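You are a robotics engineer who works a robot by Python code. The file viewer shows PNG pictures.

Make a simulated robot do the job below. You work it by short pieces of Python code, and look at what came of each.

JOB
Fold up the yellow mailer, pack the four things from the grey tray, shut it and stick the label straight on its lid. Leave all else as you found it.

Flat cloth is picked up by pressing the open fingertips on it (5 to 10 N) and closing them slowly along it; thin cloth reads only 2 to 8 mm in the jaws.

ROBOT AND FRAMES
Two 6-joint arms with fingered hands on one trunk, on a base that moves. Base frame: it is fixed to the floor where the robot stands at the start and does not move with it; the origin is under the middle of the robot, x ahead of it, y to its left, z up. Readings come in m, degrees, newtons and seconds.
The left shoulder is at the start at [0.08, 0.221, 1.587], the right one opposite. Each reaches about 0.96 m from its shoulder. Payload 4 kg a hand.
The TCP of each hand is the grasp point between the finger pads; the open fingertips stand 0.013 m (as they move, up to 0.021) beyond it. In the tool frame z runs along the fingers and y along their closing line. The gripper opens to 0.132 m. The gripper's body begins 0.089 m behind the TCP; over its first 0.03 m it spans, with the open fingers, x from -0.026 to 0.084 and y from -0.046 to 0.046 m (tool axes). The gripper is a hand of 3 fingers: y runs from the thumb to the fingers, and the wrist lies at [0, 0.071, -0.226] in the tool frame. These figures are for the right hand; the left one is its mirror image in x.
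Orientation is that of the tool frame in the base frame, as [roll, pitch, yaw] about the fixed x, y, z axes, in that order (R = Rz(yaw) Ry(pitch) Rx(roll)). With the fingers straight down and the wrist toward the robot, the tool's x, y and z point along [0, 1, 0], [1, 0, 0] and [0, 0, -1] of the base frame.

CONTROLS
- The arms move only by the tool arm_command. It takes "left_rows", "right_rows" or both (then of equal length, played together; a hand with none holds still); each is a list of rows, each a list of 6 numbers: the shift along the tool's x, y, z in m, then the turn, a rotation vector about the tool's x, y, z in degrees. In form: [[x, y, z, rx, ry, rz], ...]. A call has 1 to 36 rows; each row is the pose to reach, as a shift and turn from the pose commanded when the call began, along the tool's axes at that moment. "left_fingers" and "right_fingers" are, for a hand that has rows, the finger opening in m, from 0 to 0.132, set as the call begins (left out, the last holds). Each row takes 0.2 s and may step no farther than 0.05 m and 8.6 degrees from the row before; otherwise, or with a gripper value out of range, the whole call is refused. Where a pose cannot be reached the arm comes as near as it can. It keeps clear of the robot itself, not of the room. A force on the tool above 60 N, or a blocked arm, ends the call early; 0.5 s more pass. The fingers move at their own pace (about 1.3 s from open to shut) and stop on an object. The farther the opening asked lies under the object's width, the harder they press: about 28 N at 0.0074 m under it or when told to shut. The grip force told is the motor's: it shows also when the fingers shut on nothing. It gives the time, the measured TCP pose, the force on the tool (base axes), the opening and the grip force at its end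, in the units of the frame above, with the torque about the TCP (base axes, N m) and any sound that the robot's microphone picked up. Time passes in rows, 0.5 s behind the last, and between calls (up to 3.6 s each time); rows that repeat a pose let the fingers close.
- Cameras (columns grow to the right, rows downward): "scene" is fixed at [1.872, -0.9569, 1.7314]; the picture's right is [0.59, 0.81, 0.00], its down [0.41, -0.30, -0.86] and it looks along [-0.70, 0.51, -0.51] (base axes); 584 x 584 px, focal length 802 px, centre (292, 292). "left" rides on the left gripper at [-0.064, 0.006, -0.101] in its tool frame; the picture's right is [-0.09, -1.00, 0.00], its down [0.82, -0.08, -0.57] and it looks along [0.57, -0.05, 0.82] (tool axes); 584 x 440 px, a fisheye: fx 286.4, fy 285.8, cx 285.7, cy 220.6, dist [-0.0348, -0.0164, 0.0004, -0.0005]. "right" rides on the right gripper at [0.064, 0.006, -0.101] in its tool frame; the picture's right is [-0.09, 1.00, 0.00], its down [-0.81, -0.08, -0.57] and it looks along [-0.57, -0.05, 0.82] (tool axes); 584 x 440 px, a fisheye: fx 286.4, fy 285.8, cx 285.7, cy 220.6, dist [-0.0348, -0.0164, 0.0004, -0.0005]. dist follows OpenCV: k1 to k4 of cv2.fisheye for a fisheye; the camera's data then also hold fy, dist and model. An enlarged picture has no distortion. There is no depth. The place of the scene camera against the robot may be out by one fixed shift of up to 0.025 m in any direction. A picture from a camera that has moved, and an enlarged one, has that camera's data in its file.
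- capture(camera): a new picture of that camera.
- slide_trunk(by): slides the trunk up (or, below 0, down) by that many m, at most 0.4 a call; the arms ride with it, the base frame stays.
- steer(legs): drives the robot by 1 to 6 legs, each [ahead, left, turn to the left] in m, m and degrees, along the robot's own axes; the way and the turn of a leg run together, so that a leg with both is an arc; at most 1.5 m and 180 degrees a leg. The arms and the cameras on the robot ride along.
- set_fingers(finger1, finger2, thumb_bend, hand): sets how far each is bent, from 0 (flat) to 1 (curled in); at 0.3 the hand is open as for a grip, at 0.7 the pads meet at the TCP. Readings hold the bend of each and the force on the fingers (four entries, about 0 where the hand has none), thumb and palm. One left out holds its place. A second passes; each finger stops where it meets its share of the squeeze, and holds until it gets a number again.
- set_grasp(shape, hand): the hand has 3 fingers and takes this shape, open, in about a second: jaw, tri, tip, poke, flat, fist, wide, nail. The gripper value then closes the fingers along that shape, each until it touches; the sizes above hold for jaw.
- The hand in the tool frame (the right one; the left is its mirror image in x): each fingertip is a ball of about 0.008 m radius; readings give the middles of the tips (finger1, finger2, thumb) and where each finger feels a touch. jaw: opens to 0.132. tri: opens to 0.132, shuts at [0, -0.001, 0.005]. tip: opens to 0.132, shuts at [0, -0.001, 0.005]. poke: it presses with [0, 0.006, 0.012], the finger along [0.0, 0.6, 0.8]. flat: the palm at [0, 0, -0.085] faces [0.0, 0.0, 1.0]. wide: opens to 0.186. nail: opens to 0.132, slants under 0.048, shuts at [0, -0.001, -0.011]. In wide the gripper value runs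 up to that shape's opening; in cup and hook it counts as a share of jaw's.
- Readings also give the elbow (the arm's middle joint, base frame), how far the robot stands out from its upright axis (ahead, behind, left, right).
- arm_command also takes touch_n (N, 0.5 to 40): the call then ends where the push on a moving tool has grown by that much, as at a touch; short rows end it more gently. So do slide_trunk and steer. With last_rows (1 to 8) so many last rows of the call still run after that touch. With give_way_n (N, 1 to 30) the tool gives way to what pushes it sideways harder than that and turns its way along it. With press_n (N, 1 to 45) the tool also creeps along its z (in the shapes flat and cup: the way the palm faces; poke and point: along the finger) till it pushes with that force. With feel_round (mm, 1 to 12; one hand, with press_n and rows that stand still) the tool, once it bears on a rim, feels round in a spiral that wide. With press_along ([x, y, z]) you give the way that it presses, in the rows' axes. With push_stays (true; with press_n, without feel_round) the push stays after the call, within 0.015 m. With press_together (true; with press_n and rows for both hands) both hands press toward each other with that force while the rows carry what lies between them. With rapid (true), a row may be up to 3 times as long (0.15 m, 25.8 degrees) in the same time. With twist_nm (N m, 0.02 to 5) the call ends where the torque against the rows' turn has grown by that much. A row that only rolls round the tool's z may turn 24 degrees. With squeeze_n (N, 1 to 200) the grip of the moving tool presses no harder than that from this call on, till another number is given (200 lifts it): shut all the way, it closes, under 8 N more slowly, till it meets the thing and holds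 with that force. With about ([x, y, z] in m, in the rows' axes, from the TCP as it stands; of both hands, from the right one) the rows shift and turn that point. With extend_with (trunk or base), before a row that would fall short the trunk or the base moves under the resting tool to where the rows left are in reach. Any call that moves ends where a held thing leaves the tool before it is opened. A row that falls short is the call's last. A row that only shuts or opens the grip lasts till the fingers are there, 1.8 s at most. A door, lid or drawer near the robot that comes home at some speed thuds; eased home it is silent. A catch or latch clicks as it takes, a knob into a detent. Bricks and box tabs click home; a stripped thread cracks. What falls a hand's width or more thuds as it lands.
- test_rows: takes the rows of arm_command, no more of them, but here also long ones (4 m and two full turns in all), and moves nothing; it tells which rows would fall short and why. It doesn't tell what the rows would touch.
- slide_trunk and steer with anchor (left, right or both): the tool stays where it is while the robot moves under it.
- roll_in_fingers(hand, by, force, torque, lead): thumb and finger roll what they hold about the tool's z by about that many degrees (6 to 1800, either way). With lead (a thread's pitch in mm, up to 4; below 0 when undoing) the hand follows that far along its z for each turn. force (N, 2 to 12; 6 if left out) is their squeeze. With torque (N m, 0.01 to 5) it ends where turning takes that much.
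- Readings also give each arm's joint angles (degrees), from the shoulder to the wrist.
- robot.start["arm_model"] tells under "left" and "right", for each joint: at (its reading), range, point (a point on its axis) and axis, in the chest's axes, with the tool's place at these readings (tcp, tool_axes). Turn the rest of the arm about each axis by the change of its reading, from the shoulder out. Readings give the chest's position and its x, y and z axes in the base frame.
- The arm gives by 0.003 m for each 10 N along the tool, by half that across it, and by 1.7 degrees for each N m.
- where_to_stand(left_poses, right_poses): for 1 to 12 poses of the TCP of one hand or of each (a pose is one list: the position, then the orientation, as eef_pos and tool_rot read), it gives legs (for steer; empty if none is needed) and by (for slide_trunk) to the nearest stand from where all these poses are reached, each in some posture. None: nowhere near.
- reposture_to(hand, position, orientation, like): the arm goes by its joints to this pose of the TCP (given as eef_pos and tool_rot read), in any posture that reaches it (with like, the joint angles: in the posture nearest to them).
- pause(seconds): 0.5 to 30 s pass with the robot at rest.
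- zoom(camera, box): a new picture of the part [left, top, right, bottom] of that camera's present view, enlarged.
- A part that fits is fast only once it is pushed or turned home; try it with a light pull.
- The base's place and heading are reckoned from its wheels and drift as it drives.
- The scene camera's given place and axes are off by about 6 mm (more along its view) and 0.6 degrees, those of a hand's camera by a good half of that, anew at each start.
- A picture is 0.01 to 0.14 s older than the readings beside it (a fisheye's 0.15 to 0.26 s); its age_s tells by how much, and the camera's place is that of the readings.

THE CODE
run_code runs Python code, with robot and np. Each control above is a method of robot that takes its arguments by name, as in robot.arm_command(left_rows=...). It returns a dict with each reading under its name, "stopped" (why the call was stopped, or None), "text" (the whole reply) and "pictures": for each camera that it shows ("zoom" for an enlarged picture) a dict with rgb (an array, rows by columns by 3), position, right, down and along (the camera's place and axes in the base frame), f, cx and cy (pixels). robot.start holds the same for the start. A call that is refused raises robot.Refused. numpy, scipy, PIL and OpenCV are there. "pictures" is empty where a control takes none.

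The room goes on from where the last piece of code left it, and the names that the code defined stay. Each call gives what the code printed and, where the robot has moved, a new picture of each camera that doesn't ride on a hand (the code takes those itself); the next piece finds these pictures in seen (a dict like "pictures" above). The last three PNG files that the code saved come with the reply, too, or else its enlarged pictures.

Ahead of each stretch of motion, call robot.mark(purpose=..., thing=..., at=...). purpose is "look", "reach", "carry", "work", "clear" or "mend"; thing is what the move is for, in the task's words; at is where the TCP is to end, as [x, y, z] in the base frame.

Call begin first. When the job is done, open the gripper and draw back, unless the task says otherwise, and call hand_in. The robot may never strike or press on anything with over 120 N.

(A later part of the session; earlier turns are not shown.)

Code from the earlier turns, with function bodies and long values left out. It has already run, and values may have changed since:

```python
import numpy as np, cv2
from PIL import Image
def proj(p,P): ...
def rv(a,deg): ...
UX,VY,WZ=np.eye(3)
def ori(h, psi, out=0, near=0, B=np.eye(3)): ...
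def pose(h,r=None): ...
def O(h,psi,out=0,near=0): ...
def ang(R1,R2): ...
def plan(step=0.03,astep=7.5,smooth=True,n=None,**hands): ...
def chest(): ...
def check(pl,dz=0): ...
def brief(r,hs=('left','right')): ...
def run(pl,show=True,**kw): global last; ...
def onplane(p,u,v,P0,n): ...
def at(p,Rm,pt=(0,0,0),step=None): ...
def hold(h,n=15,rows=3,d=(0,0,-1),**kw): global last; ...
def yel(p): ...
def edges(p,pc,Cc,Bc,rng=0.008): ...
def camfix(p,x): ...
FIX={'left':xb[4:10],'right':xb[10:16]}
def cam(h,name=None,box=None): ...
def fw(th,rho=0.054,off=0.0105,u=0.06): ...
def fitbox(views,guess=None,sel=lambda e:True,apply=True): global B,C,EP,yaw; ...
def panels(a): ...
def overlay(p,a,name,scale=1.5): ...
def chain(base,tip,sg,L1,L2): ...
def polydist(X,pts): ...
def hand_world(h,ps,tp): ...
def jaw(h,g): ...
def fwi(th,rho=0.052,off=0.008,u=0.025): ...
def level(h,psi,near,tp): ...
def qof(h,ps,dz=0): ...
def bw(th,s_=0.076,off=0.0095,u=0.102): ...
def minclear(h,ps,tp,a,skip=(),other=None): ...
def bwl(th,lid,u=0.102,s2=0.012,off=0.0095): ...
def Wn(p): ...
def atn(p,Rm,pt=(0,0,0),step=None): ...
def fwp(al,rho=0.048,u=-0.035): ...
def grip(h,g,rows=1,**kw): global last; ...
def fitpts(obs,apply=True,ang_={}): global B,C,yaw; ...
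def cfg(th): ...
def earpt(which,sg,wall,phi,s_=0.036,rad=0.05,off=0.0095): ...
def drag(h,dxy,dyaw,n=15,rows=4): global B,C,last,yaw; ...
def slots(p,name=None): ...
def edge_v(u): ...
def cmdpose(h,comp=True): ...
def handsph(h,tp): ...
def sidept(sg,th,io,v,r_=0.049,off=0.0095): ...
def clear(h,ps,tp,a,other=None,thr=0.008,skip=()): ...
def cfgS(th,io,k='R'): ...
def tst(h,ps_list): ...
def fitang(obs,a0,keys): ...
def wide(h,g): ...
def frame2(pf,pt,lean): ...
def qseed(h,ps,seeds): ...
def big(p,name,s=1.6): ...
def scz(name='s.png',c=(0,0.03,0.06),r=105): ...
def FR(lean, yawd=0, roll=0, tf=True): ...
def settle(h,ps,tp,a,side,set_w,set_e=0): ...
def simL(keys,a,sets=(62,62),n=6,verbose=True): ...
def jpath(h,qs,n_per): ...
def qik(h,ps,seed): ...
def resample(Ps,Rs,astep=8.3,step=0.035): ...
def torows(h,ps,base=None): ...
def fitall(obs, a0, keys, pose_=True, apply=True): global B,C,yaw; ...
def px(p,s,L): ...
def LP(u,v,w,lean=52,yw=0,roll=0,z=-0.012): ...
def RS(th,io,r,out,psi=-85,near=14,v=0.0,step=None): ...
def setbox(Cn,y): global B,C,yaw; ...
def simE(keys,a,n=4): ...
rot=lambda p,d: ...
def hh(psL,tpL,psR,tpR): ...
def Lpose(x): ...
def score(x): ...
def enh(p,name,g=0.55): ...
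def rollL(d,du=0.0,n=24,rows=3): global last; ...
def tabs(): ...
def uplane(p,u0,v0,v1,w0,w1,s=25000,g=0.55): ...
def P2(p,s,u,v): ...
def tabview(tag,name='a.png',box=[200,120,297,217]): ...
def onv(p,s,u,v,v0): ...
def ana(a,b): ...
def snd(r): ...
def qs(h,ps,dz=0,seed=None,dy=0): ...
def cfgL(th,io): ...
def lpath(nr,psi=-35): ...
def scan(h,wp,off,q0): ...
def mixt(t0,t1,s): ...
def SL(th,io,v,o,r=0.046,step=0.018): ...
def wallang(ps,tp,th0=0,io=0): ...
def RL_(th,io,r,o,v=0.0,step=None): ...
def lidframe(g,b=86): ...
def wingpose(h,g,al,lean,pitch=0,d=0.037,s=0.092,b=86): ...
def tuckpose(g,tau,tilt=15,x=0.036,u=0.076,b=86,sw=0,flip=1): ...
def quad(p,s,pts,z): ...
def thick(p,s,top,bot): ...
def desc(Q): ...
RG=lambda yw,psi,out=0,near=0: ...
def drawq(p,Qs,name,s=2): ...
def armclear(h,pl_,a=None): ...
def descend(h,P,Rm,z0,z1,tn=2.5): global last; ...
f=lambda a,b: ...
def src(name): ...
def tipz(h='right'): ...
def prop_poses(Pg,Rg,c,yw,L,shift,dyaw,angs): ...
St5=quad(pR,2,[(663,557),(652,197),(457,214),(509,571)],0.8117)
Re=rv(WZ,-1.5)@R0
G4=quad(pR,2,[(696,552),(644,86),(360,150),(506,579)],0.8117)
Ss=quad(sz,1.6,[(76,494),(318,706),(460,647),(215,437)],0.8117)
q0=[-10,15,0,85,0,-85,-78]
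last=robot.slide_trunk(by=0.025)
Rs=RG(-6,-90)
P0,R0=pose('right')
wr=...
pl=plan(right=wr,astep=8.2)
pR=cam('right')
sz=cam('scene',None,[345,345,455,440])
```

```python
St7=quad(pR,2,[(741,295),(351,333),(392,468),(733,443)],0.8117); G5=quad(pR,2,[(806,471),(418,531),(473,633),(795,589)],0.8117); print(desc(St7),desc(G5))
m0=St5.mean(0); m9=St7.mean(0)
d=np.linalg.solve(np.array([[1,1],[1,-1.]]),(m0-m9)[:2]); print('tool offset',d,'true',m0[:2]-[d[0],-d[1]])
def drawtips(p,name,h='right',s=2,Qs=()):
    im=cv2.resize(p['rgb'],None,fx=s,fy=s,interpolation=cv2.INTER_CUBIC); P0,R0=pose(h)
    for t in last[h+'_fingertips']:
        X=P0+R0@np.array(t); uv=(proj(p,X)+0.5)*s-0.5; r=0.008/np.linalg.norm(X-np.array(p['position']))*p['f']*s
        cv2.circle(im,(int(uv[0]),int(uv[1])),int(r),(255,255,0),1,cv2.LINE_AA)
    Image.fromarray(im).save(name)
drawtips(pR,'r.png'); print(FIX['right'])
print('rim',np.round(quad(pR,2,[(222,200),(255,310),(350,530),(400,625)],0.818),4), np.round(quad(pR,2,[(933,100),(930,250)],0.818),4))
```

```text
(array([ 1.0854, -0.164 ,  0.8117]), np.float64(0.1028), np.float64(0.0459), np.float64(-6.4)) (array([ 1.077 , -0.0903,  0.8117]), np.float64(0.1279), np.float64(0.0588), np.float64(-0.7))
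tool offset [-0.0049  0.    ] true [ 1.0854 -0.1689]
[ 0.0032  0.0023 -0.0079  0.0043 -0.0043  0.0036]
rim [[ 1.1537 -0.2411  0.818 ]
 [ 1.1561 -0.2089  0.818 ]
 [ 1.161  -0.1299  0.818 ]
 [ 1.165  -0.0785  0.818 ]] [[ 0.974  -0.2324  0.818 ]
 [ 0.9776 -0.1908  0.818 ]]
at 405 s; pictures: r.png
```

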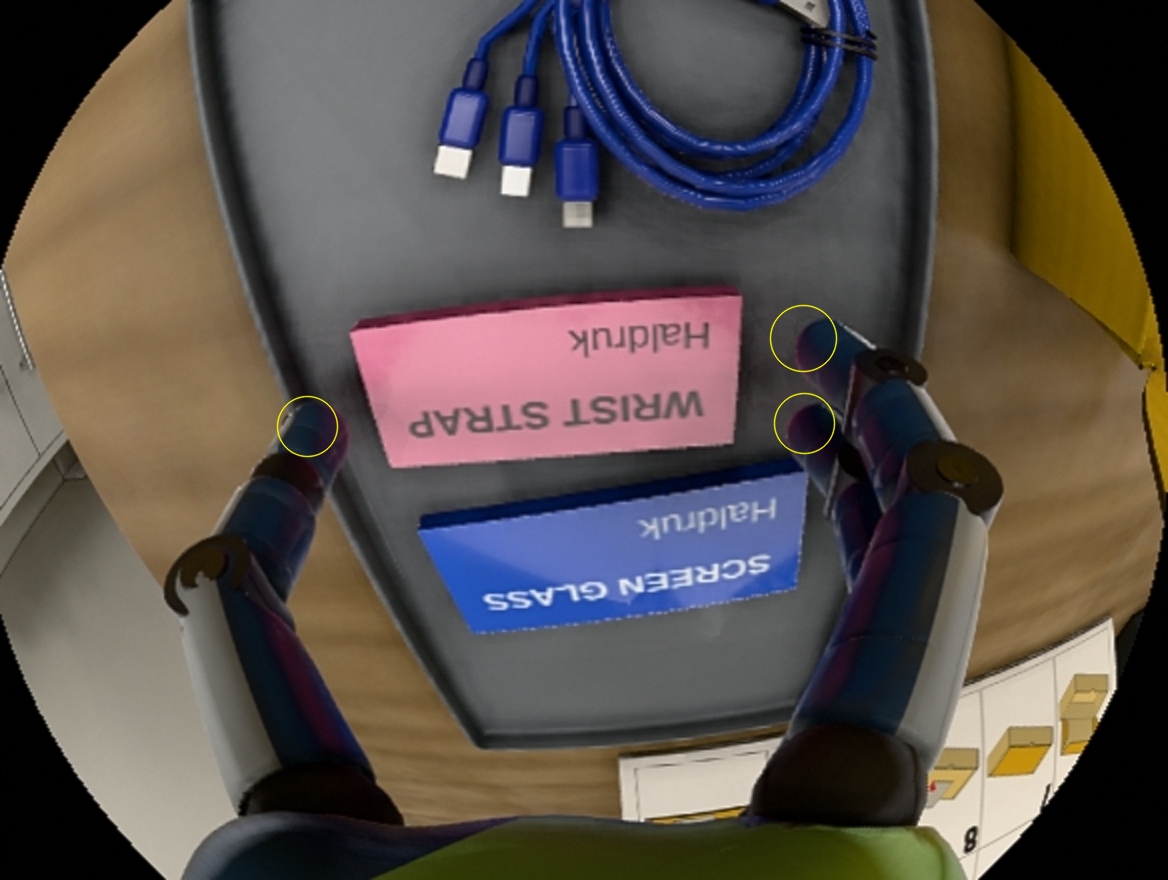

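```python
Rs=rv(WZ,-6.3)@rv(VY,0.6)@ori('right',-90); print([round((Rs@np.array(t))[2],4) for t in jaw('right',0.104)])
Pt=np.array([1.0865,-0.166,0])
last=robot.arm_command(right_rows=torows('right',[(np.r_[Pt[:2],z],Rs) for z in (0.833,0.828)]),right_fingers=0.1045); tipz()
pR=cam('right'); drawtips(pR,'r0.png')
P1,R1=pose('right')
last=robot.arm_command(right_rows=torows('right',[(np.r_[Pt[:2],z],Rs) for z in (0.824,0.8205,0.8175,0.8155)]),touch_n=2.5); brief(last,['right']); tipz()
pR=cam('right'); drawtips(pR,'r.png'); sz=cam('scene',None,[345,360,435,440]); big(sz,'s.png',1.6)
```

```text
[np.float64(-0.0044), np.float64(-0.0044), np.float64(-0.0046)]
tcp [ 1.0872 -0.1645  0.8286] tipz [np.float64(0.8246), np.float64(0.8242), np.float64(0.8244)] y [ 0.059   0.0591 -0.0612] w 0.102 ff [0.0, 0.1, 0.1, 0.1, 0.1, 0.1]
right tcp [0.2605 0.0915 0.0134] F [0.0908 0.2043 0.    ] w 0.1046 ff [0.0, 0.0, 0.1, 0.0, 0.4, 0.0]
t 407.6 stopped stopped in row 4 (right hand): the force on the tool changed by as much as was asked; the commanded pose now lies on the row's line, as far along as the tool got ["right joints allow a turn about the tool's z of: [50.0, -90.0]", "stopped in row 4 (right hand): the force on the tool changed by as much as was asked; the commanded pose now lies on the row's line, as far along as the tool got"]
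tcp [ 1.0836 -0.1668  0.8171] tipz [np.float64(0.8131), np.float64(0.8126), np.float64(0.8132)] y [ 0.0613  0.0591 -0.0616] w 0.1046 ff [0.0, 0.0, 0.1, 0.0, 0.4, 0.0]
touch rel (mm) [None, None, array([-0.2,  1.9,  8.1])]
at 408 s; pictures: scene, r0.png, r.png, s.png
```

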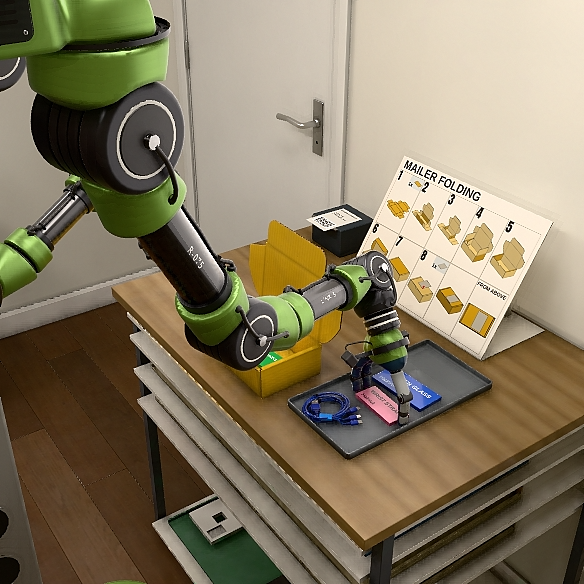

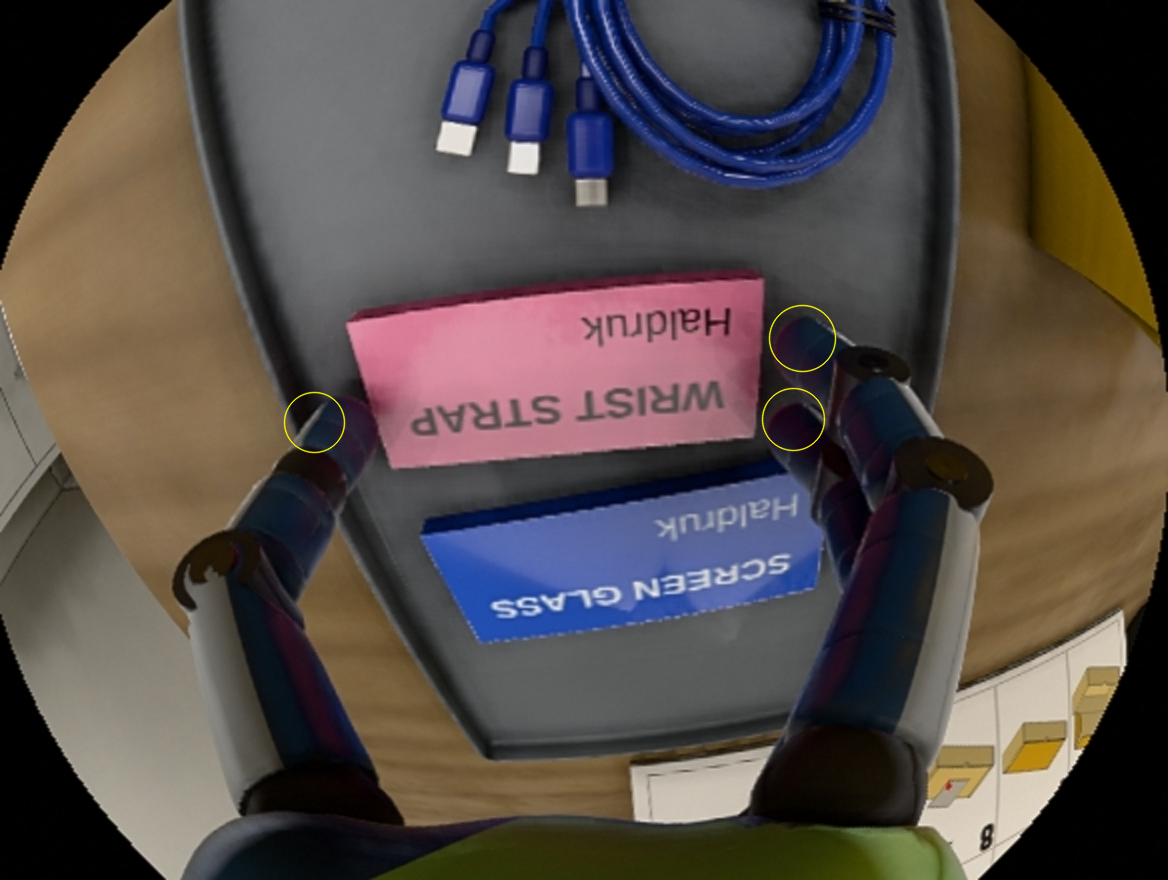

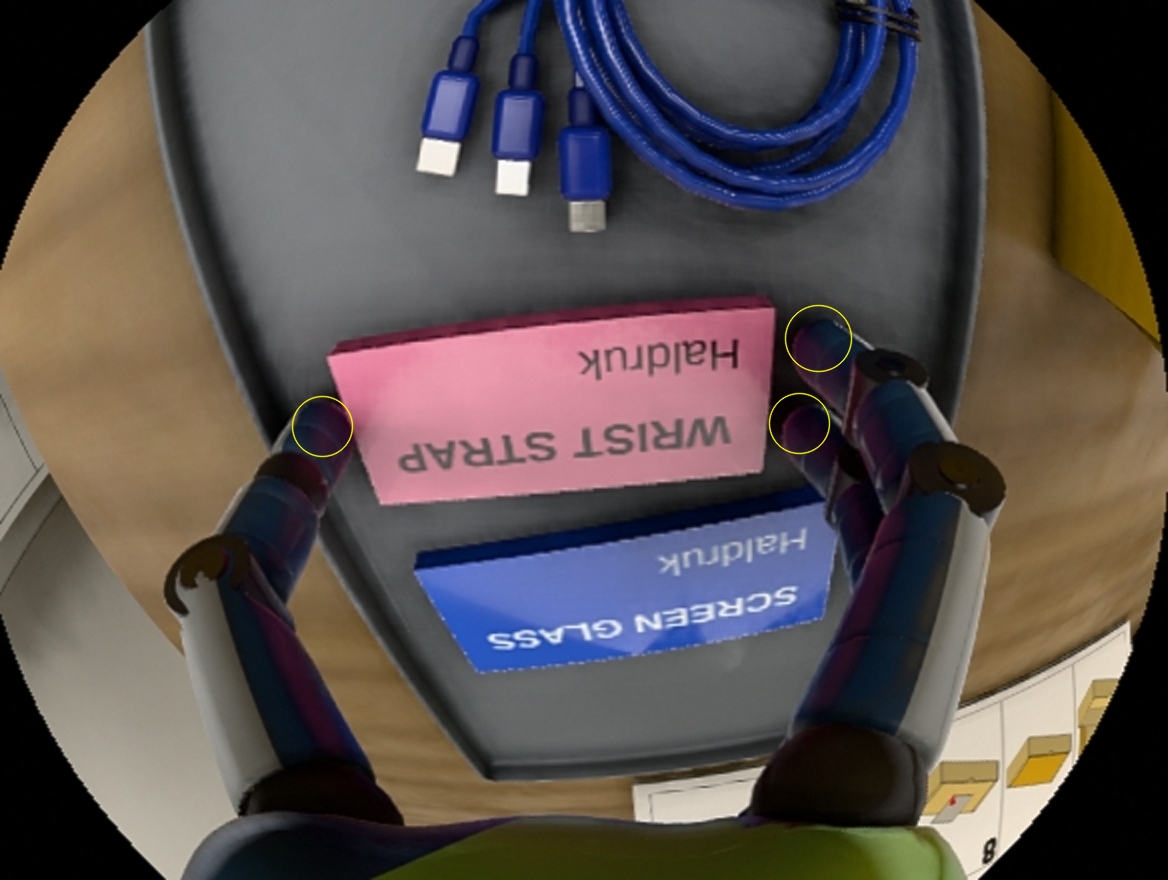

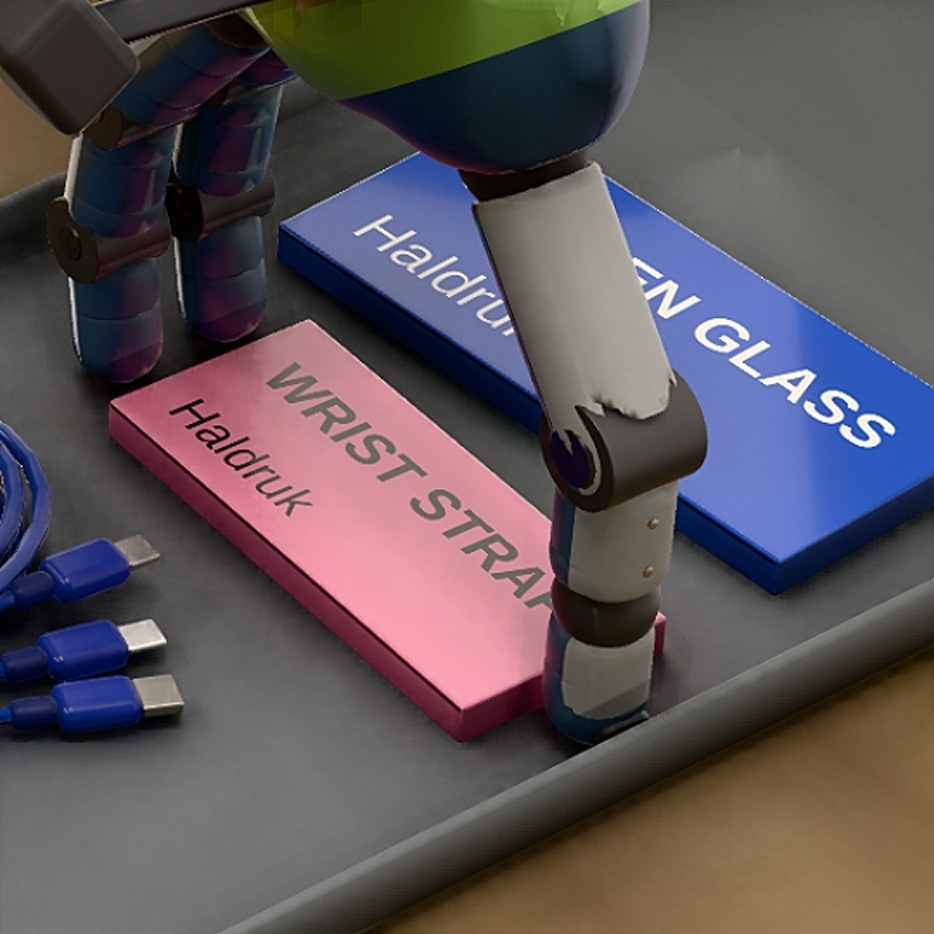

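```python
last=robot.arm_command(right_rows=[[0,0,0,0,0,0]]*3,press_n=14,push_stays=True); brief(last,['right']); tipz()
last=robot.arm_command(right_rows=[[0,0,0,0,0,0]]*4,right_fingers=0.088,squeeze_n=16,press_n=12); brief(last,['right']); tipz(); print(last['right_finger_force'],last['right_tool_rot'])
pR=cam('right'); drawtips(pR,'r.png'); sz=cam('scene',None,[345,360,435,440]); big(sz,'s.png',1.6)
```

```text
right tcp [0.2619 0.0923 0.0123] F [ 0.8674 -3.6644 15.8   ] w 0.1038 ff [5.2, 3.7, 0.0, 0.0, 7.3, 0.0]
t 408.5 stopped None ["right joints allow a turn about the tool's z of: [60.0, -90.0]"]
tcp [ 1.0851 -0.1661  0.816 ] tipz [np.float64(0.8125), np.float64(0.8117), np.float64(0.8114)] y [ 0.0605  0.0591 -0.0622] w 0.1038 ff [5.2, 3.7, 0.0, 0.0, 7.3, 0.0]
touch rel (mm) [array([0.2, 4.7, 9.2]), array([1. , 4.7, 7.3]), array([ 0.3, -5.7,  7.6])]
right tcp [0.2614 0.0938 0.0128] F [-0.2861 -0.3133 12.    ] w 0.0912 ff [9.8, 9.3, 0.0, 0.1, 18.4, 0.0]
t 409.9 stopped None ["right joints allow a turn about the tool's z of: [60.0, -90.0]"]
tcp [ 1.0846 -0.1645  0.8165] tipz [np.float64(0.8121), np.float64(0.8122), np.float64(0.8122)] y [ 0.0545  0.0555 -0.056 ] w 0.0912 ff [9.8, 9.3, 0.0, 0.1, 18.4, 0.0]
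touch rel (mm) [array([ 1.1, -2.1,  4. ]), array([ 2. , -4.6,  3.2]), array([0.1, 2.6, 4. ])]
12.9 [179.5, 0.2, -96.7]
at 410 s; pictures: scene, r.png, s.png
```

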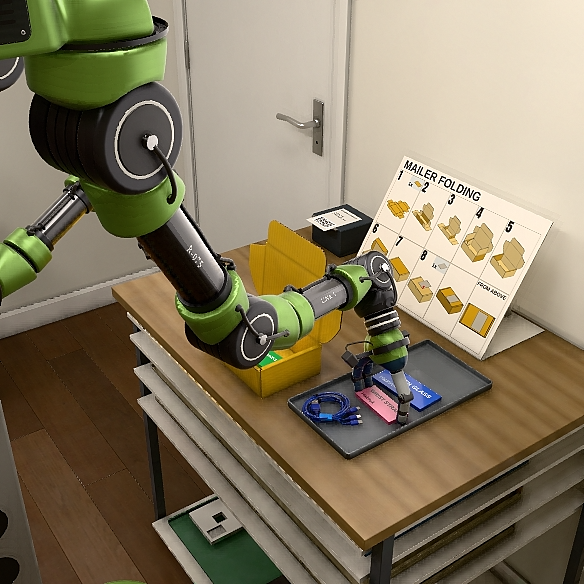

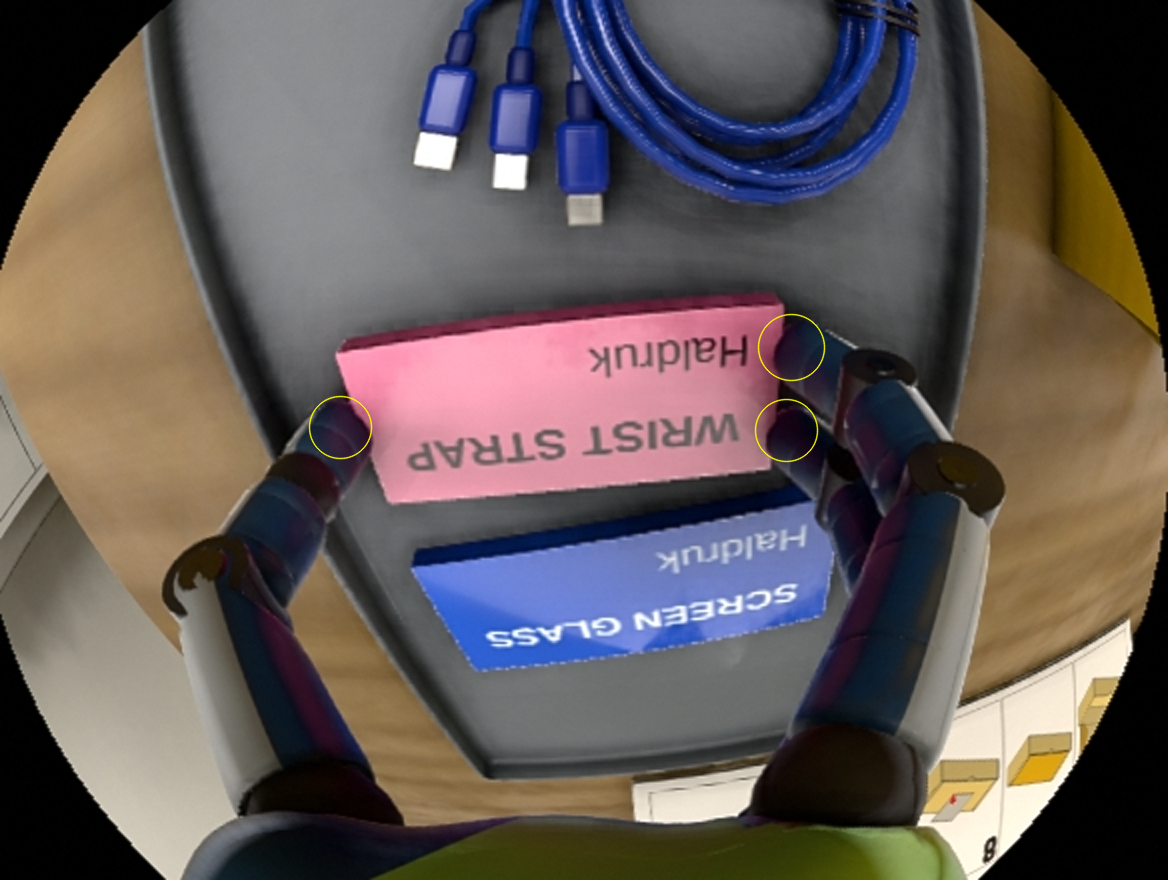

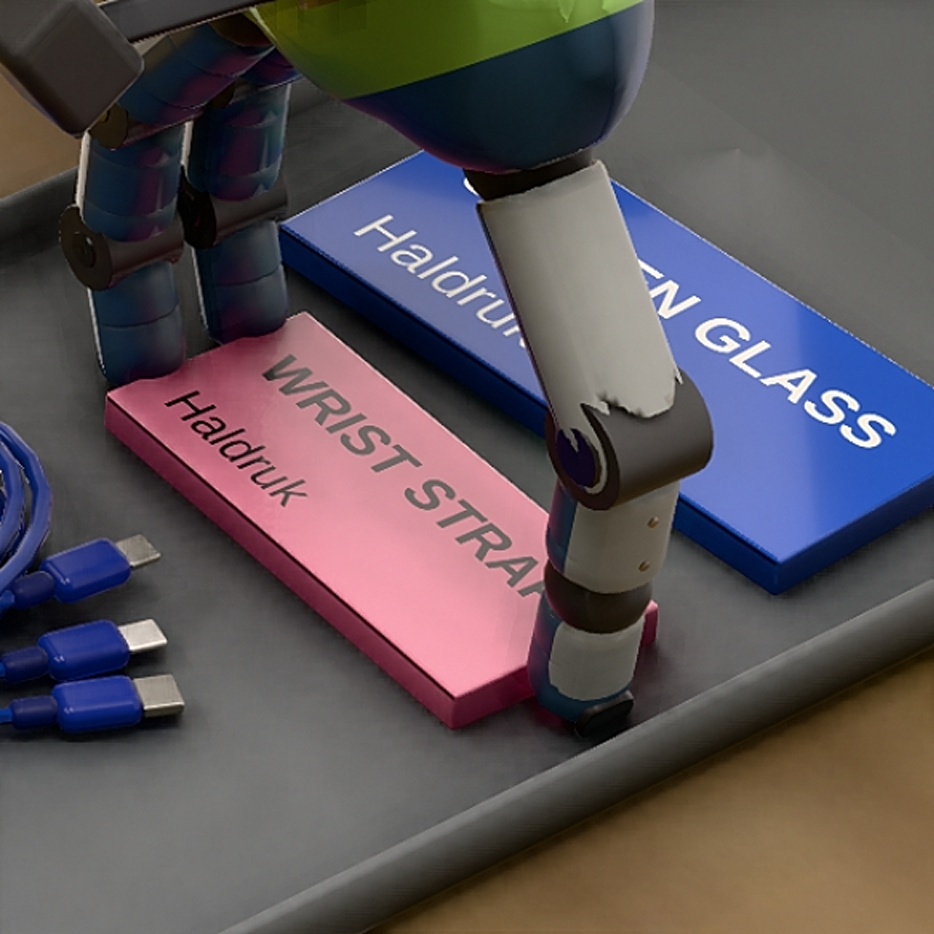

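```python
last=robot.arm_command(right_rows=[[0,0,0,0,0,0]]*4,squeeze_n=2.5,press_n=2); brief(last,['right']); tipz(); print(last['right_finger_force'],last['right_tool_rot'])
pR=cam('right'); drawtips(pR,'r.png'); sz=cam('scene',None,[345,360,435,440]); big(sz,'s.png',1.6)
```

```text
right tcp [0.2621 0.0919 0.0138] F [-0.3406  0.8854  2.8   ] w 0.0947 ff [3.4, 2.6, 0.0, 0.1, 5.1, 0.0]
t 411.2 stopped None ["right joints allow a turn about the tool's z of: [50.0, -90.0]"]
tcp [ 1.0852 -0.1665  0.8175] tipz [np.float64(0.8132), np.float64(0.8135), np.float64(0.8131)] y [ 0.0545  0.0557 -0.0568] w 0.0947 ff [3.4, 2.6, 0.0, 0.1, 5.1, 0.0]
touch rel (mm) [array([-0.1, -1.1,  3.6]), array([ 0.3, -5.9,  2. ]), array([0.2, 3.6, 1.7])]
2.8 [179.5, 0.1, -96.7]
at 411 s; pictures: scene, r.png, s.png
```

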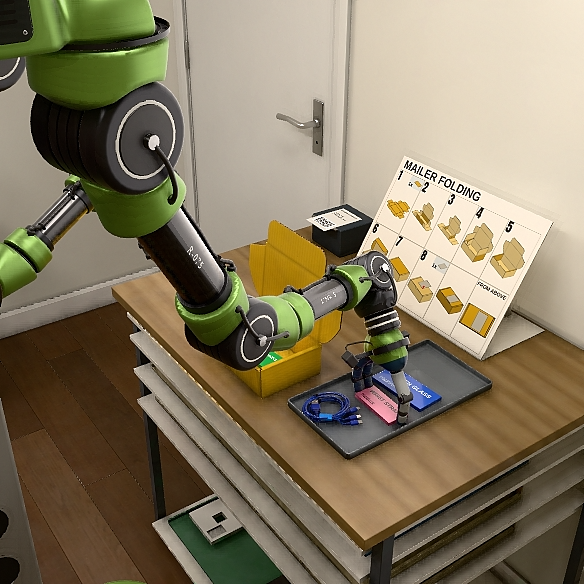

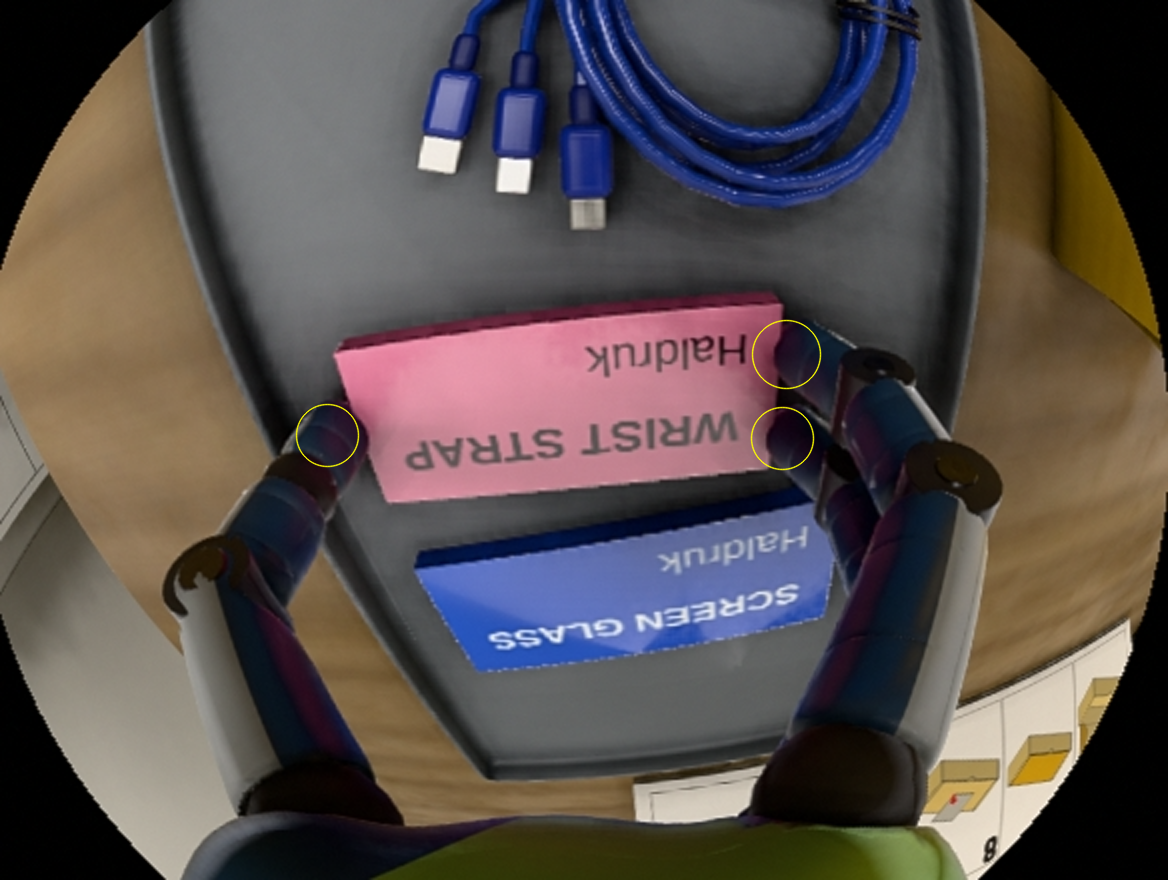

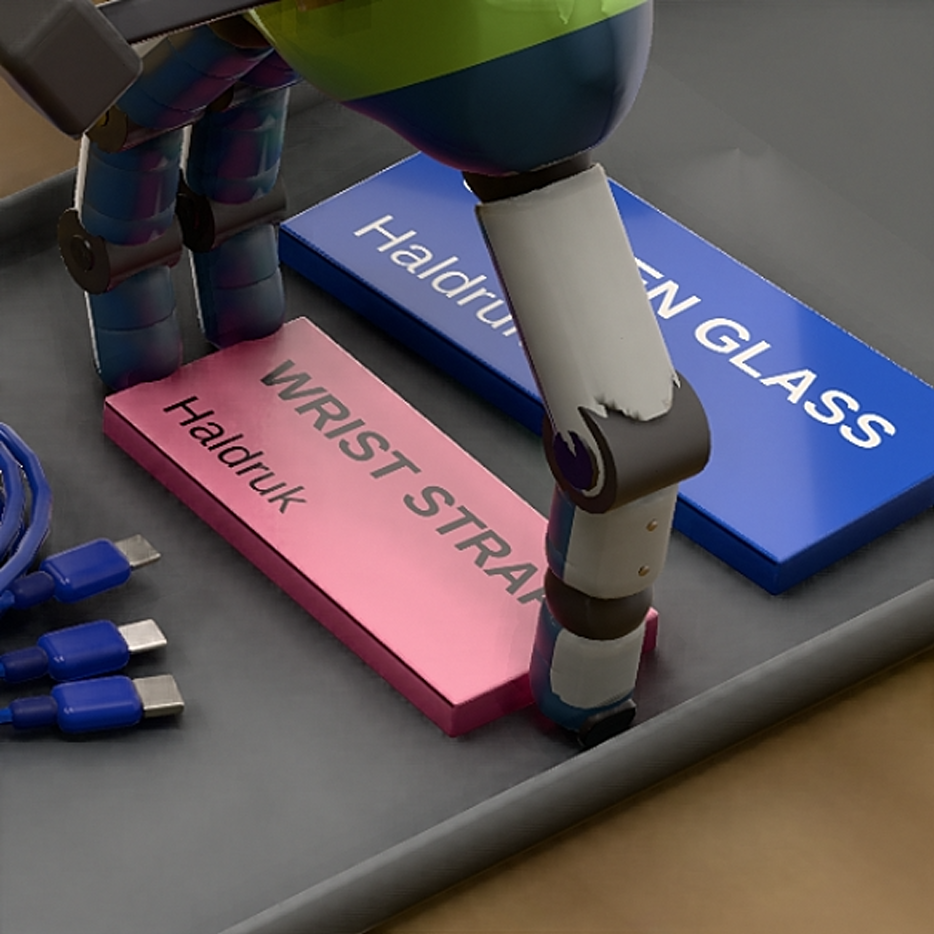

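```python
szL=cam('scene',None,[350,380,420,440])
last=robot.arm_command(right_rows=[[0,0,0,0,0,0]]*3,right_fingers=0.086,squeeze_n=16,press_n=6); brief(last,['right']); tipz(); print(last['right_finger_force'],last['right_tool_rot'])
szH=cam('scene',None,[350,380,420,440])
def pair(a,b,name,s=1.2):
    Image.fromarray(cv2.resize(np.hstack([a['rgb'],b['rgb']]),None,fx=s,fy=s,interpolation=cv2.INTER_CUBIC)).save(name)
pair(szL,szH,'s.png')
def shift(a,b,box):
    l,t,r,bt=box; g=lambda p:np.float32(cv2.cvtColor(p['rgb'],cv2.COLOR_RGB2GRAY)[t:bt,l:r])
    return np.round(cv2.phaseCorrelate(g(a),g(b),cv2.createHanningWindow((r-l,bt-t),cv2.CV_32F))[0],2)
print(shift(szL,szH,(80,130,300,330)))
```

```text
right tcp [0.2619 0.0917 0.0138] F [-0.0636  1.3986  4.    ] w 0.0923 ff [9.6, 9.0, 0.0, 0.0, 18.0, 0.0]
t 412.4 stopped None ["right joints allow a turn about the tool's z of: [50.0, -90.0]"]
tcp [ 1.085  -0.1667  0.8175] tipz [np.float64(0.8132), np.float64(0.8126), np.float64(0.8134)] y [ 0.0545  0.0549 -0.0559] w 0.0923 ff [9.6, 9.0, 0.0, 0.0, 18.0, 0.0]
touch rel (mm) [array([ 0.2, -3.9,  2.7]), array([ 0.4, -5.2,  0.6]), array([0.7, 5.1, 2.4])]
16.0 [179.5, 0.1, -96.7]
[-1.56 -0.35]
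at 412 s; pictures: scene, s.png
```

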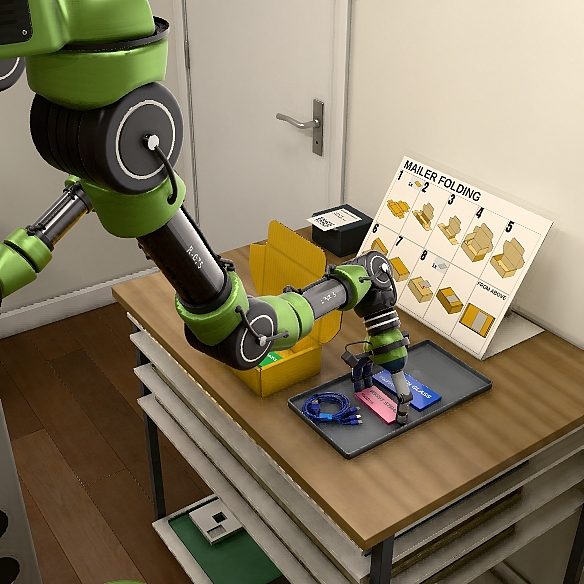

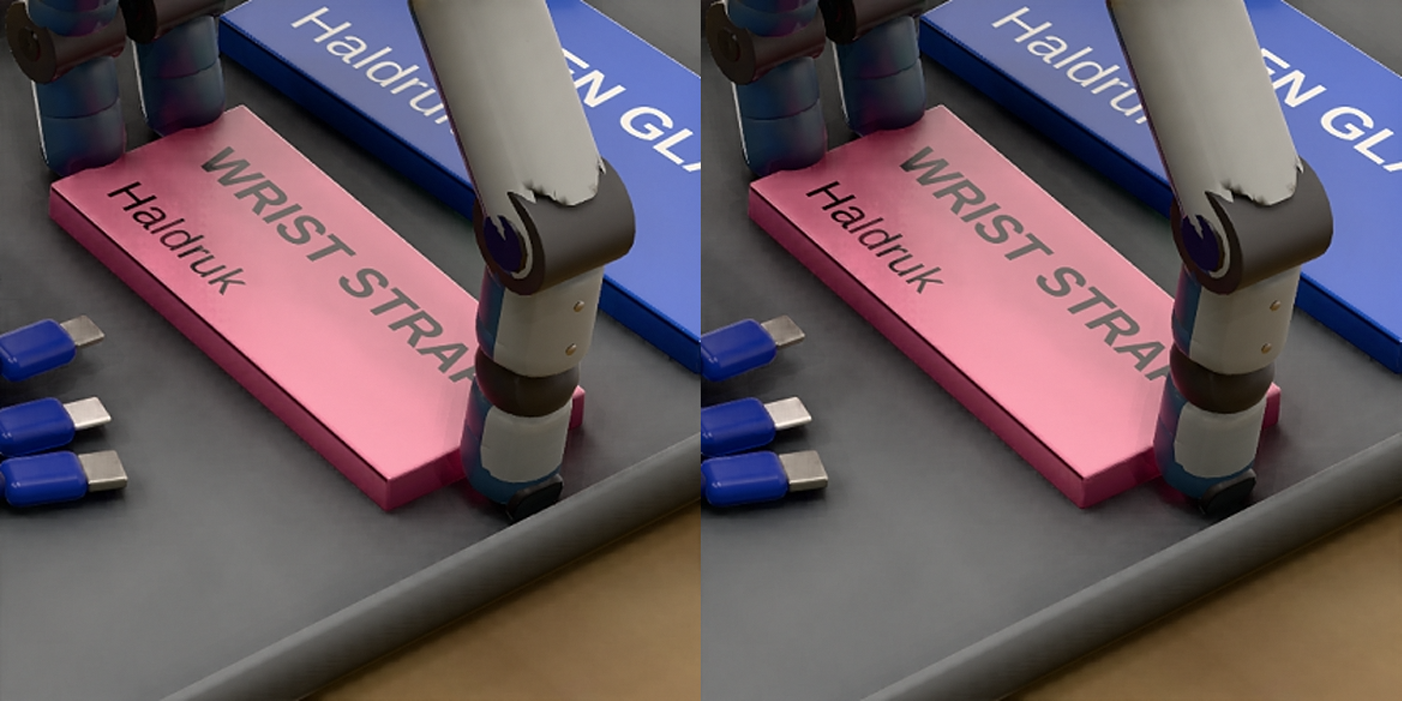

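```python
robot.mark(purpose='carry',thing='wrist strap onto the screen glass',at=[1.0785,-0.0925,0.825])
P0,R0=pose('right')
ps=[(P0+np.array(d),rv(WZ,y_)@R0) for d,y_ in (((0,0.004,0.012),0.5),((-0.003,0.040,0.0135),3),((-0.0065,0.070,0.0115),5.3),((-0.0065,0.074,0.0078),5.7))]
last=robot.arm_command(right_rows=torows('right',ps,(P0-[0,0,0.0012],R0)),squeeze_n=3); brief(last,['right']); tipz(); print(last['right_finger_force'],last['right_tool_rot'])
pR=cam('right'); drawtips(pR,'r.png'); sz=cam('scene',None,[355,345,455,435]); big(sz,'s.png',1.6)
```

```text
right tcp [0.2532 0.1641 0.0214] F [0.277  0.5131 2.8   ] w 0.0936 ff [3.3, 2.5, 0.1, 0.0, 4.7, 0.0]
t 414.0 stopped None ["right joints allow a turn about the tool's z of: [20.0, -90.0]"]
tcp [ 1.0796 -0.0939  0.8251] tipz [np.float64(0.8208), np.float64(0.8202), np.float64(0.8204)] y [ 0.0545  0.0549 -0.0573] w 0.0936 ff [3.3, 2.5, 0.1, 0.0, 4.7, 0.0]
touch rel (mm) [array([ 0.7, -1.4,  4.1]), array([ 0.6, -5.8,  0.5]), array([0.1, 6. , 0.8])]
3.1 [179.5, 0.1, -90.8]
at 414 s; pictures: scene, r.png, s.png
```

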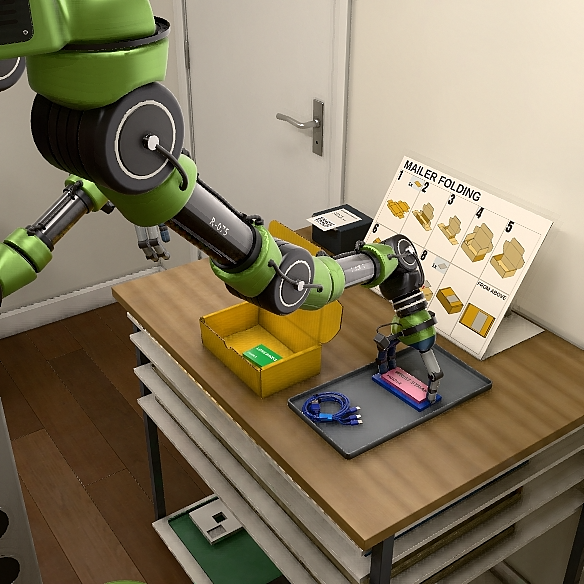

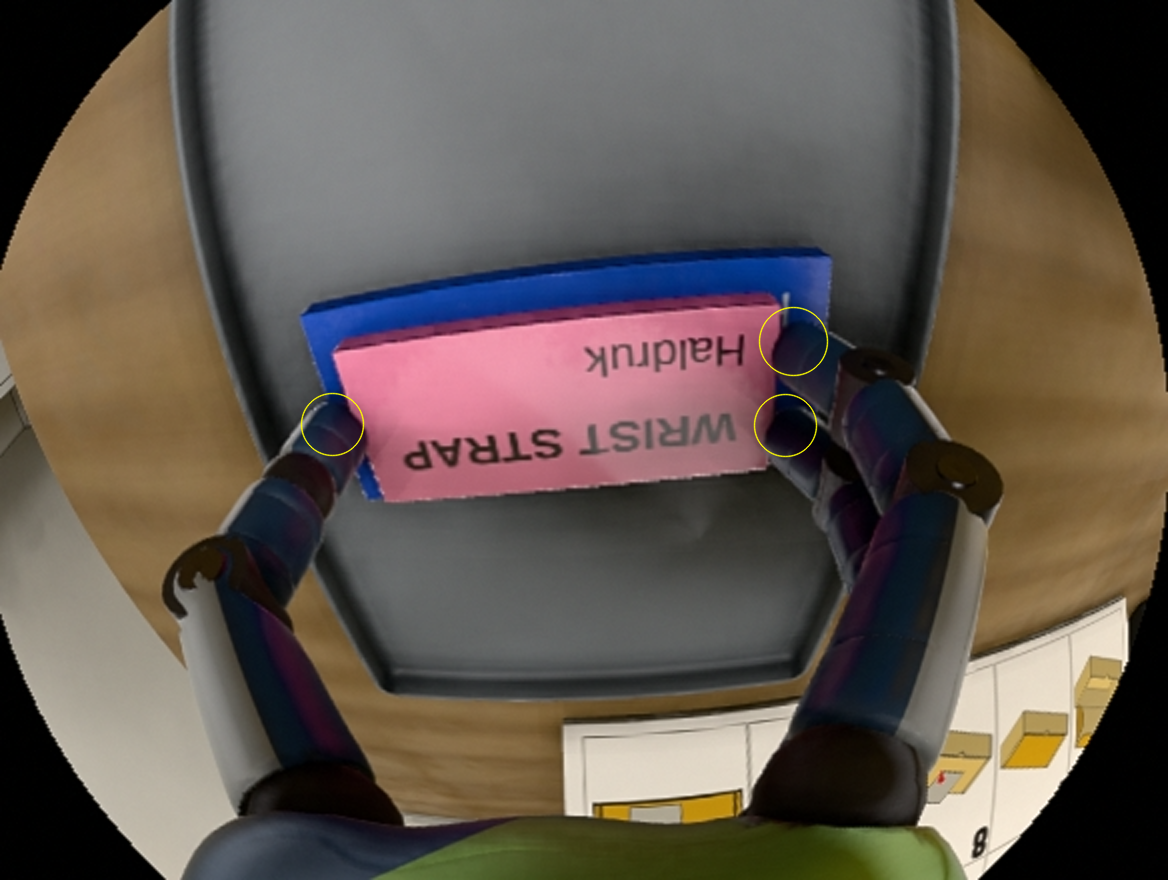

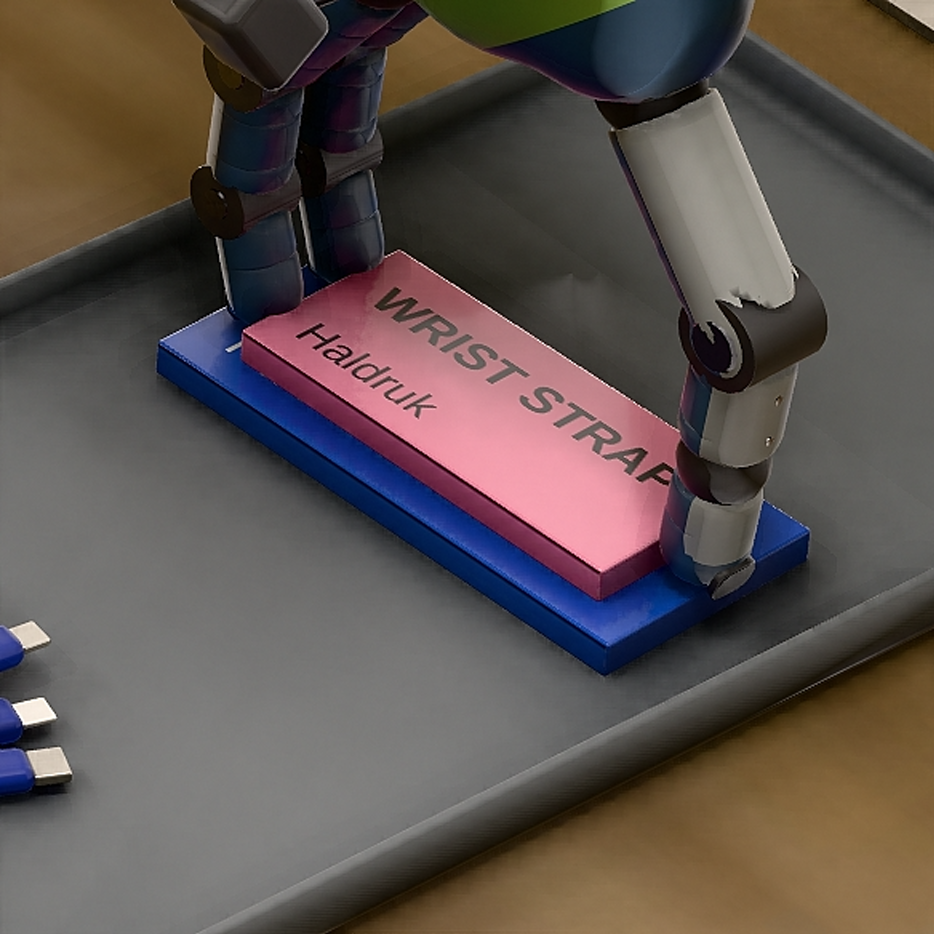

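```python
Sq=quad(pR,2,[(780,304),(334,352),(385,501),(767,470)],0.8187); Gq=quad(pR,2,[(830,256),(303,315),(365,497)],0.8117)
gc=(Gq[0]+Gq[2])/2; print(desc(Sq),gc,np.degrees(np.arctan2(*(Gq[1]-Gq[0])[[1,0]])),np.linalg.norm(Gq[1]-Gq[0]))
P0,R0=pose('right'); dG=gc-Sq.mean(0); print(dG, Sq.mean(0)-P0)
print(quad(pR,2,[(215,300),(245,400),(325,580)],0.818))
```

```text
(array([ 1.0795, -0.0899,  0.8187]), np.float64(0.103), np.float64(0.0464), np.float64(-0.4)) [ 1.0769 -0.0929  0.8117] 0.21737138948506585 0.12684257926721926
[-0.0026 -0.003  -0.007 ] [-0.0001  0.004  -0.0064]
[[ 1.1601 -0.1329  0.818 ]
 [ 1.1623 -0.1041  0.818 ]
 [ 1.1653 -0.0348  0.818 ]]
at 414 s; pictures: none, as the robot has not moved
```

```python
robot.mark(purpose='reach',thing='screen glass, with the wrist strap on it',at=[1.076,-0.096,0.816])
P0,R0=pose('right'); Pb=P0-[0,0,0.0008]
Pt=P0+np.array([-0.0038,-0.002,0]); Rt=rv(WZ,0.6)@R0
ps=[(P0+[0,0,0.002],R0),(P0+[-0.001,0,0.003],R0),(Pt+[0,0,0.003],Rt),(Pt+[0,0,0.001],Rt)]
last=robot.arm_command(right_rows=torows('right',ps,(Pb,R0)),right_fingers=0.130,squeeze_n=200); tipz()
last=robot.arm_command(right_rows=[[0,0,z,0,0,0] for z in (0.004,0.008,0.011)],touch_n=2.5); brief(last,['right']); tipz()
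pR=cam('right'); drawtips(pR,'r.png'); sz=cam('scene',None,[355,345,455,435]); big(sz,'s.png',1.6)
```

```text
tcp [ 1.0763 -0.0941  0.8268] tipz [np.float64(0.8225), np.float64(0.822), np.float64(0.8223)] y [ 0.0732  0.072  -0.0735] w 0.13 ff [0.0, 0.0, 0.0, 0.0, 0.0, 0.1]
right tcp [0.2494 0.164  0.0122] F [0.3996 0.0182 1.8   ] w 0.1293 ff [0.3, 0.1, 0.0, 0.0, 1.0, 0.0]
t 416.8 stopped stopped in row 3 (right hand): the force on the tool changed by as much as was asked; the commanded pose now lies on the row's line, as far along as the tool got ["right joints allow a turn about the tool's z of: [20.0, -90.0]", "stopped in row 3 (right hand): the force on the tool changed by as much as was asked; the commanded pose now lies on the row's line, as far along as the tool got"]
tcp [ 1.0758 -0.0939  0.8159] tipz [np.float64(0.8116), np.float64(0.8111), np.float64(0.8114)] y [ 0.0732  0.072  -0.0746] w 0.1293 ff [0.3, 0.1, 0.0, 0.0, 1.0, 0.0]
touch rel (mm) [array([0.7, 0. , 8.3]), None, array([-0.5,  0.2,  7.2])]
at 417 s; pictures: scene, r.png, s.png
```

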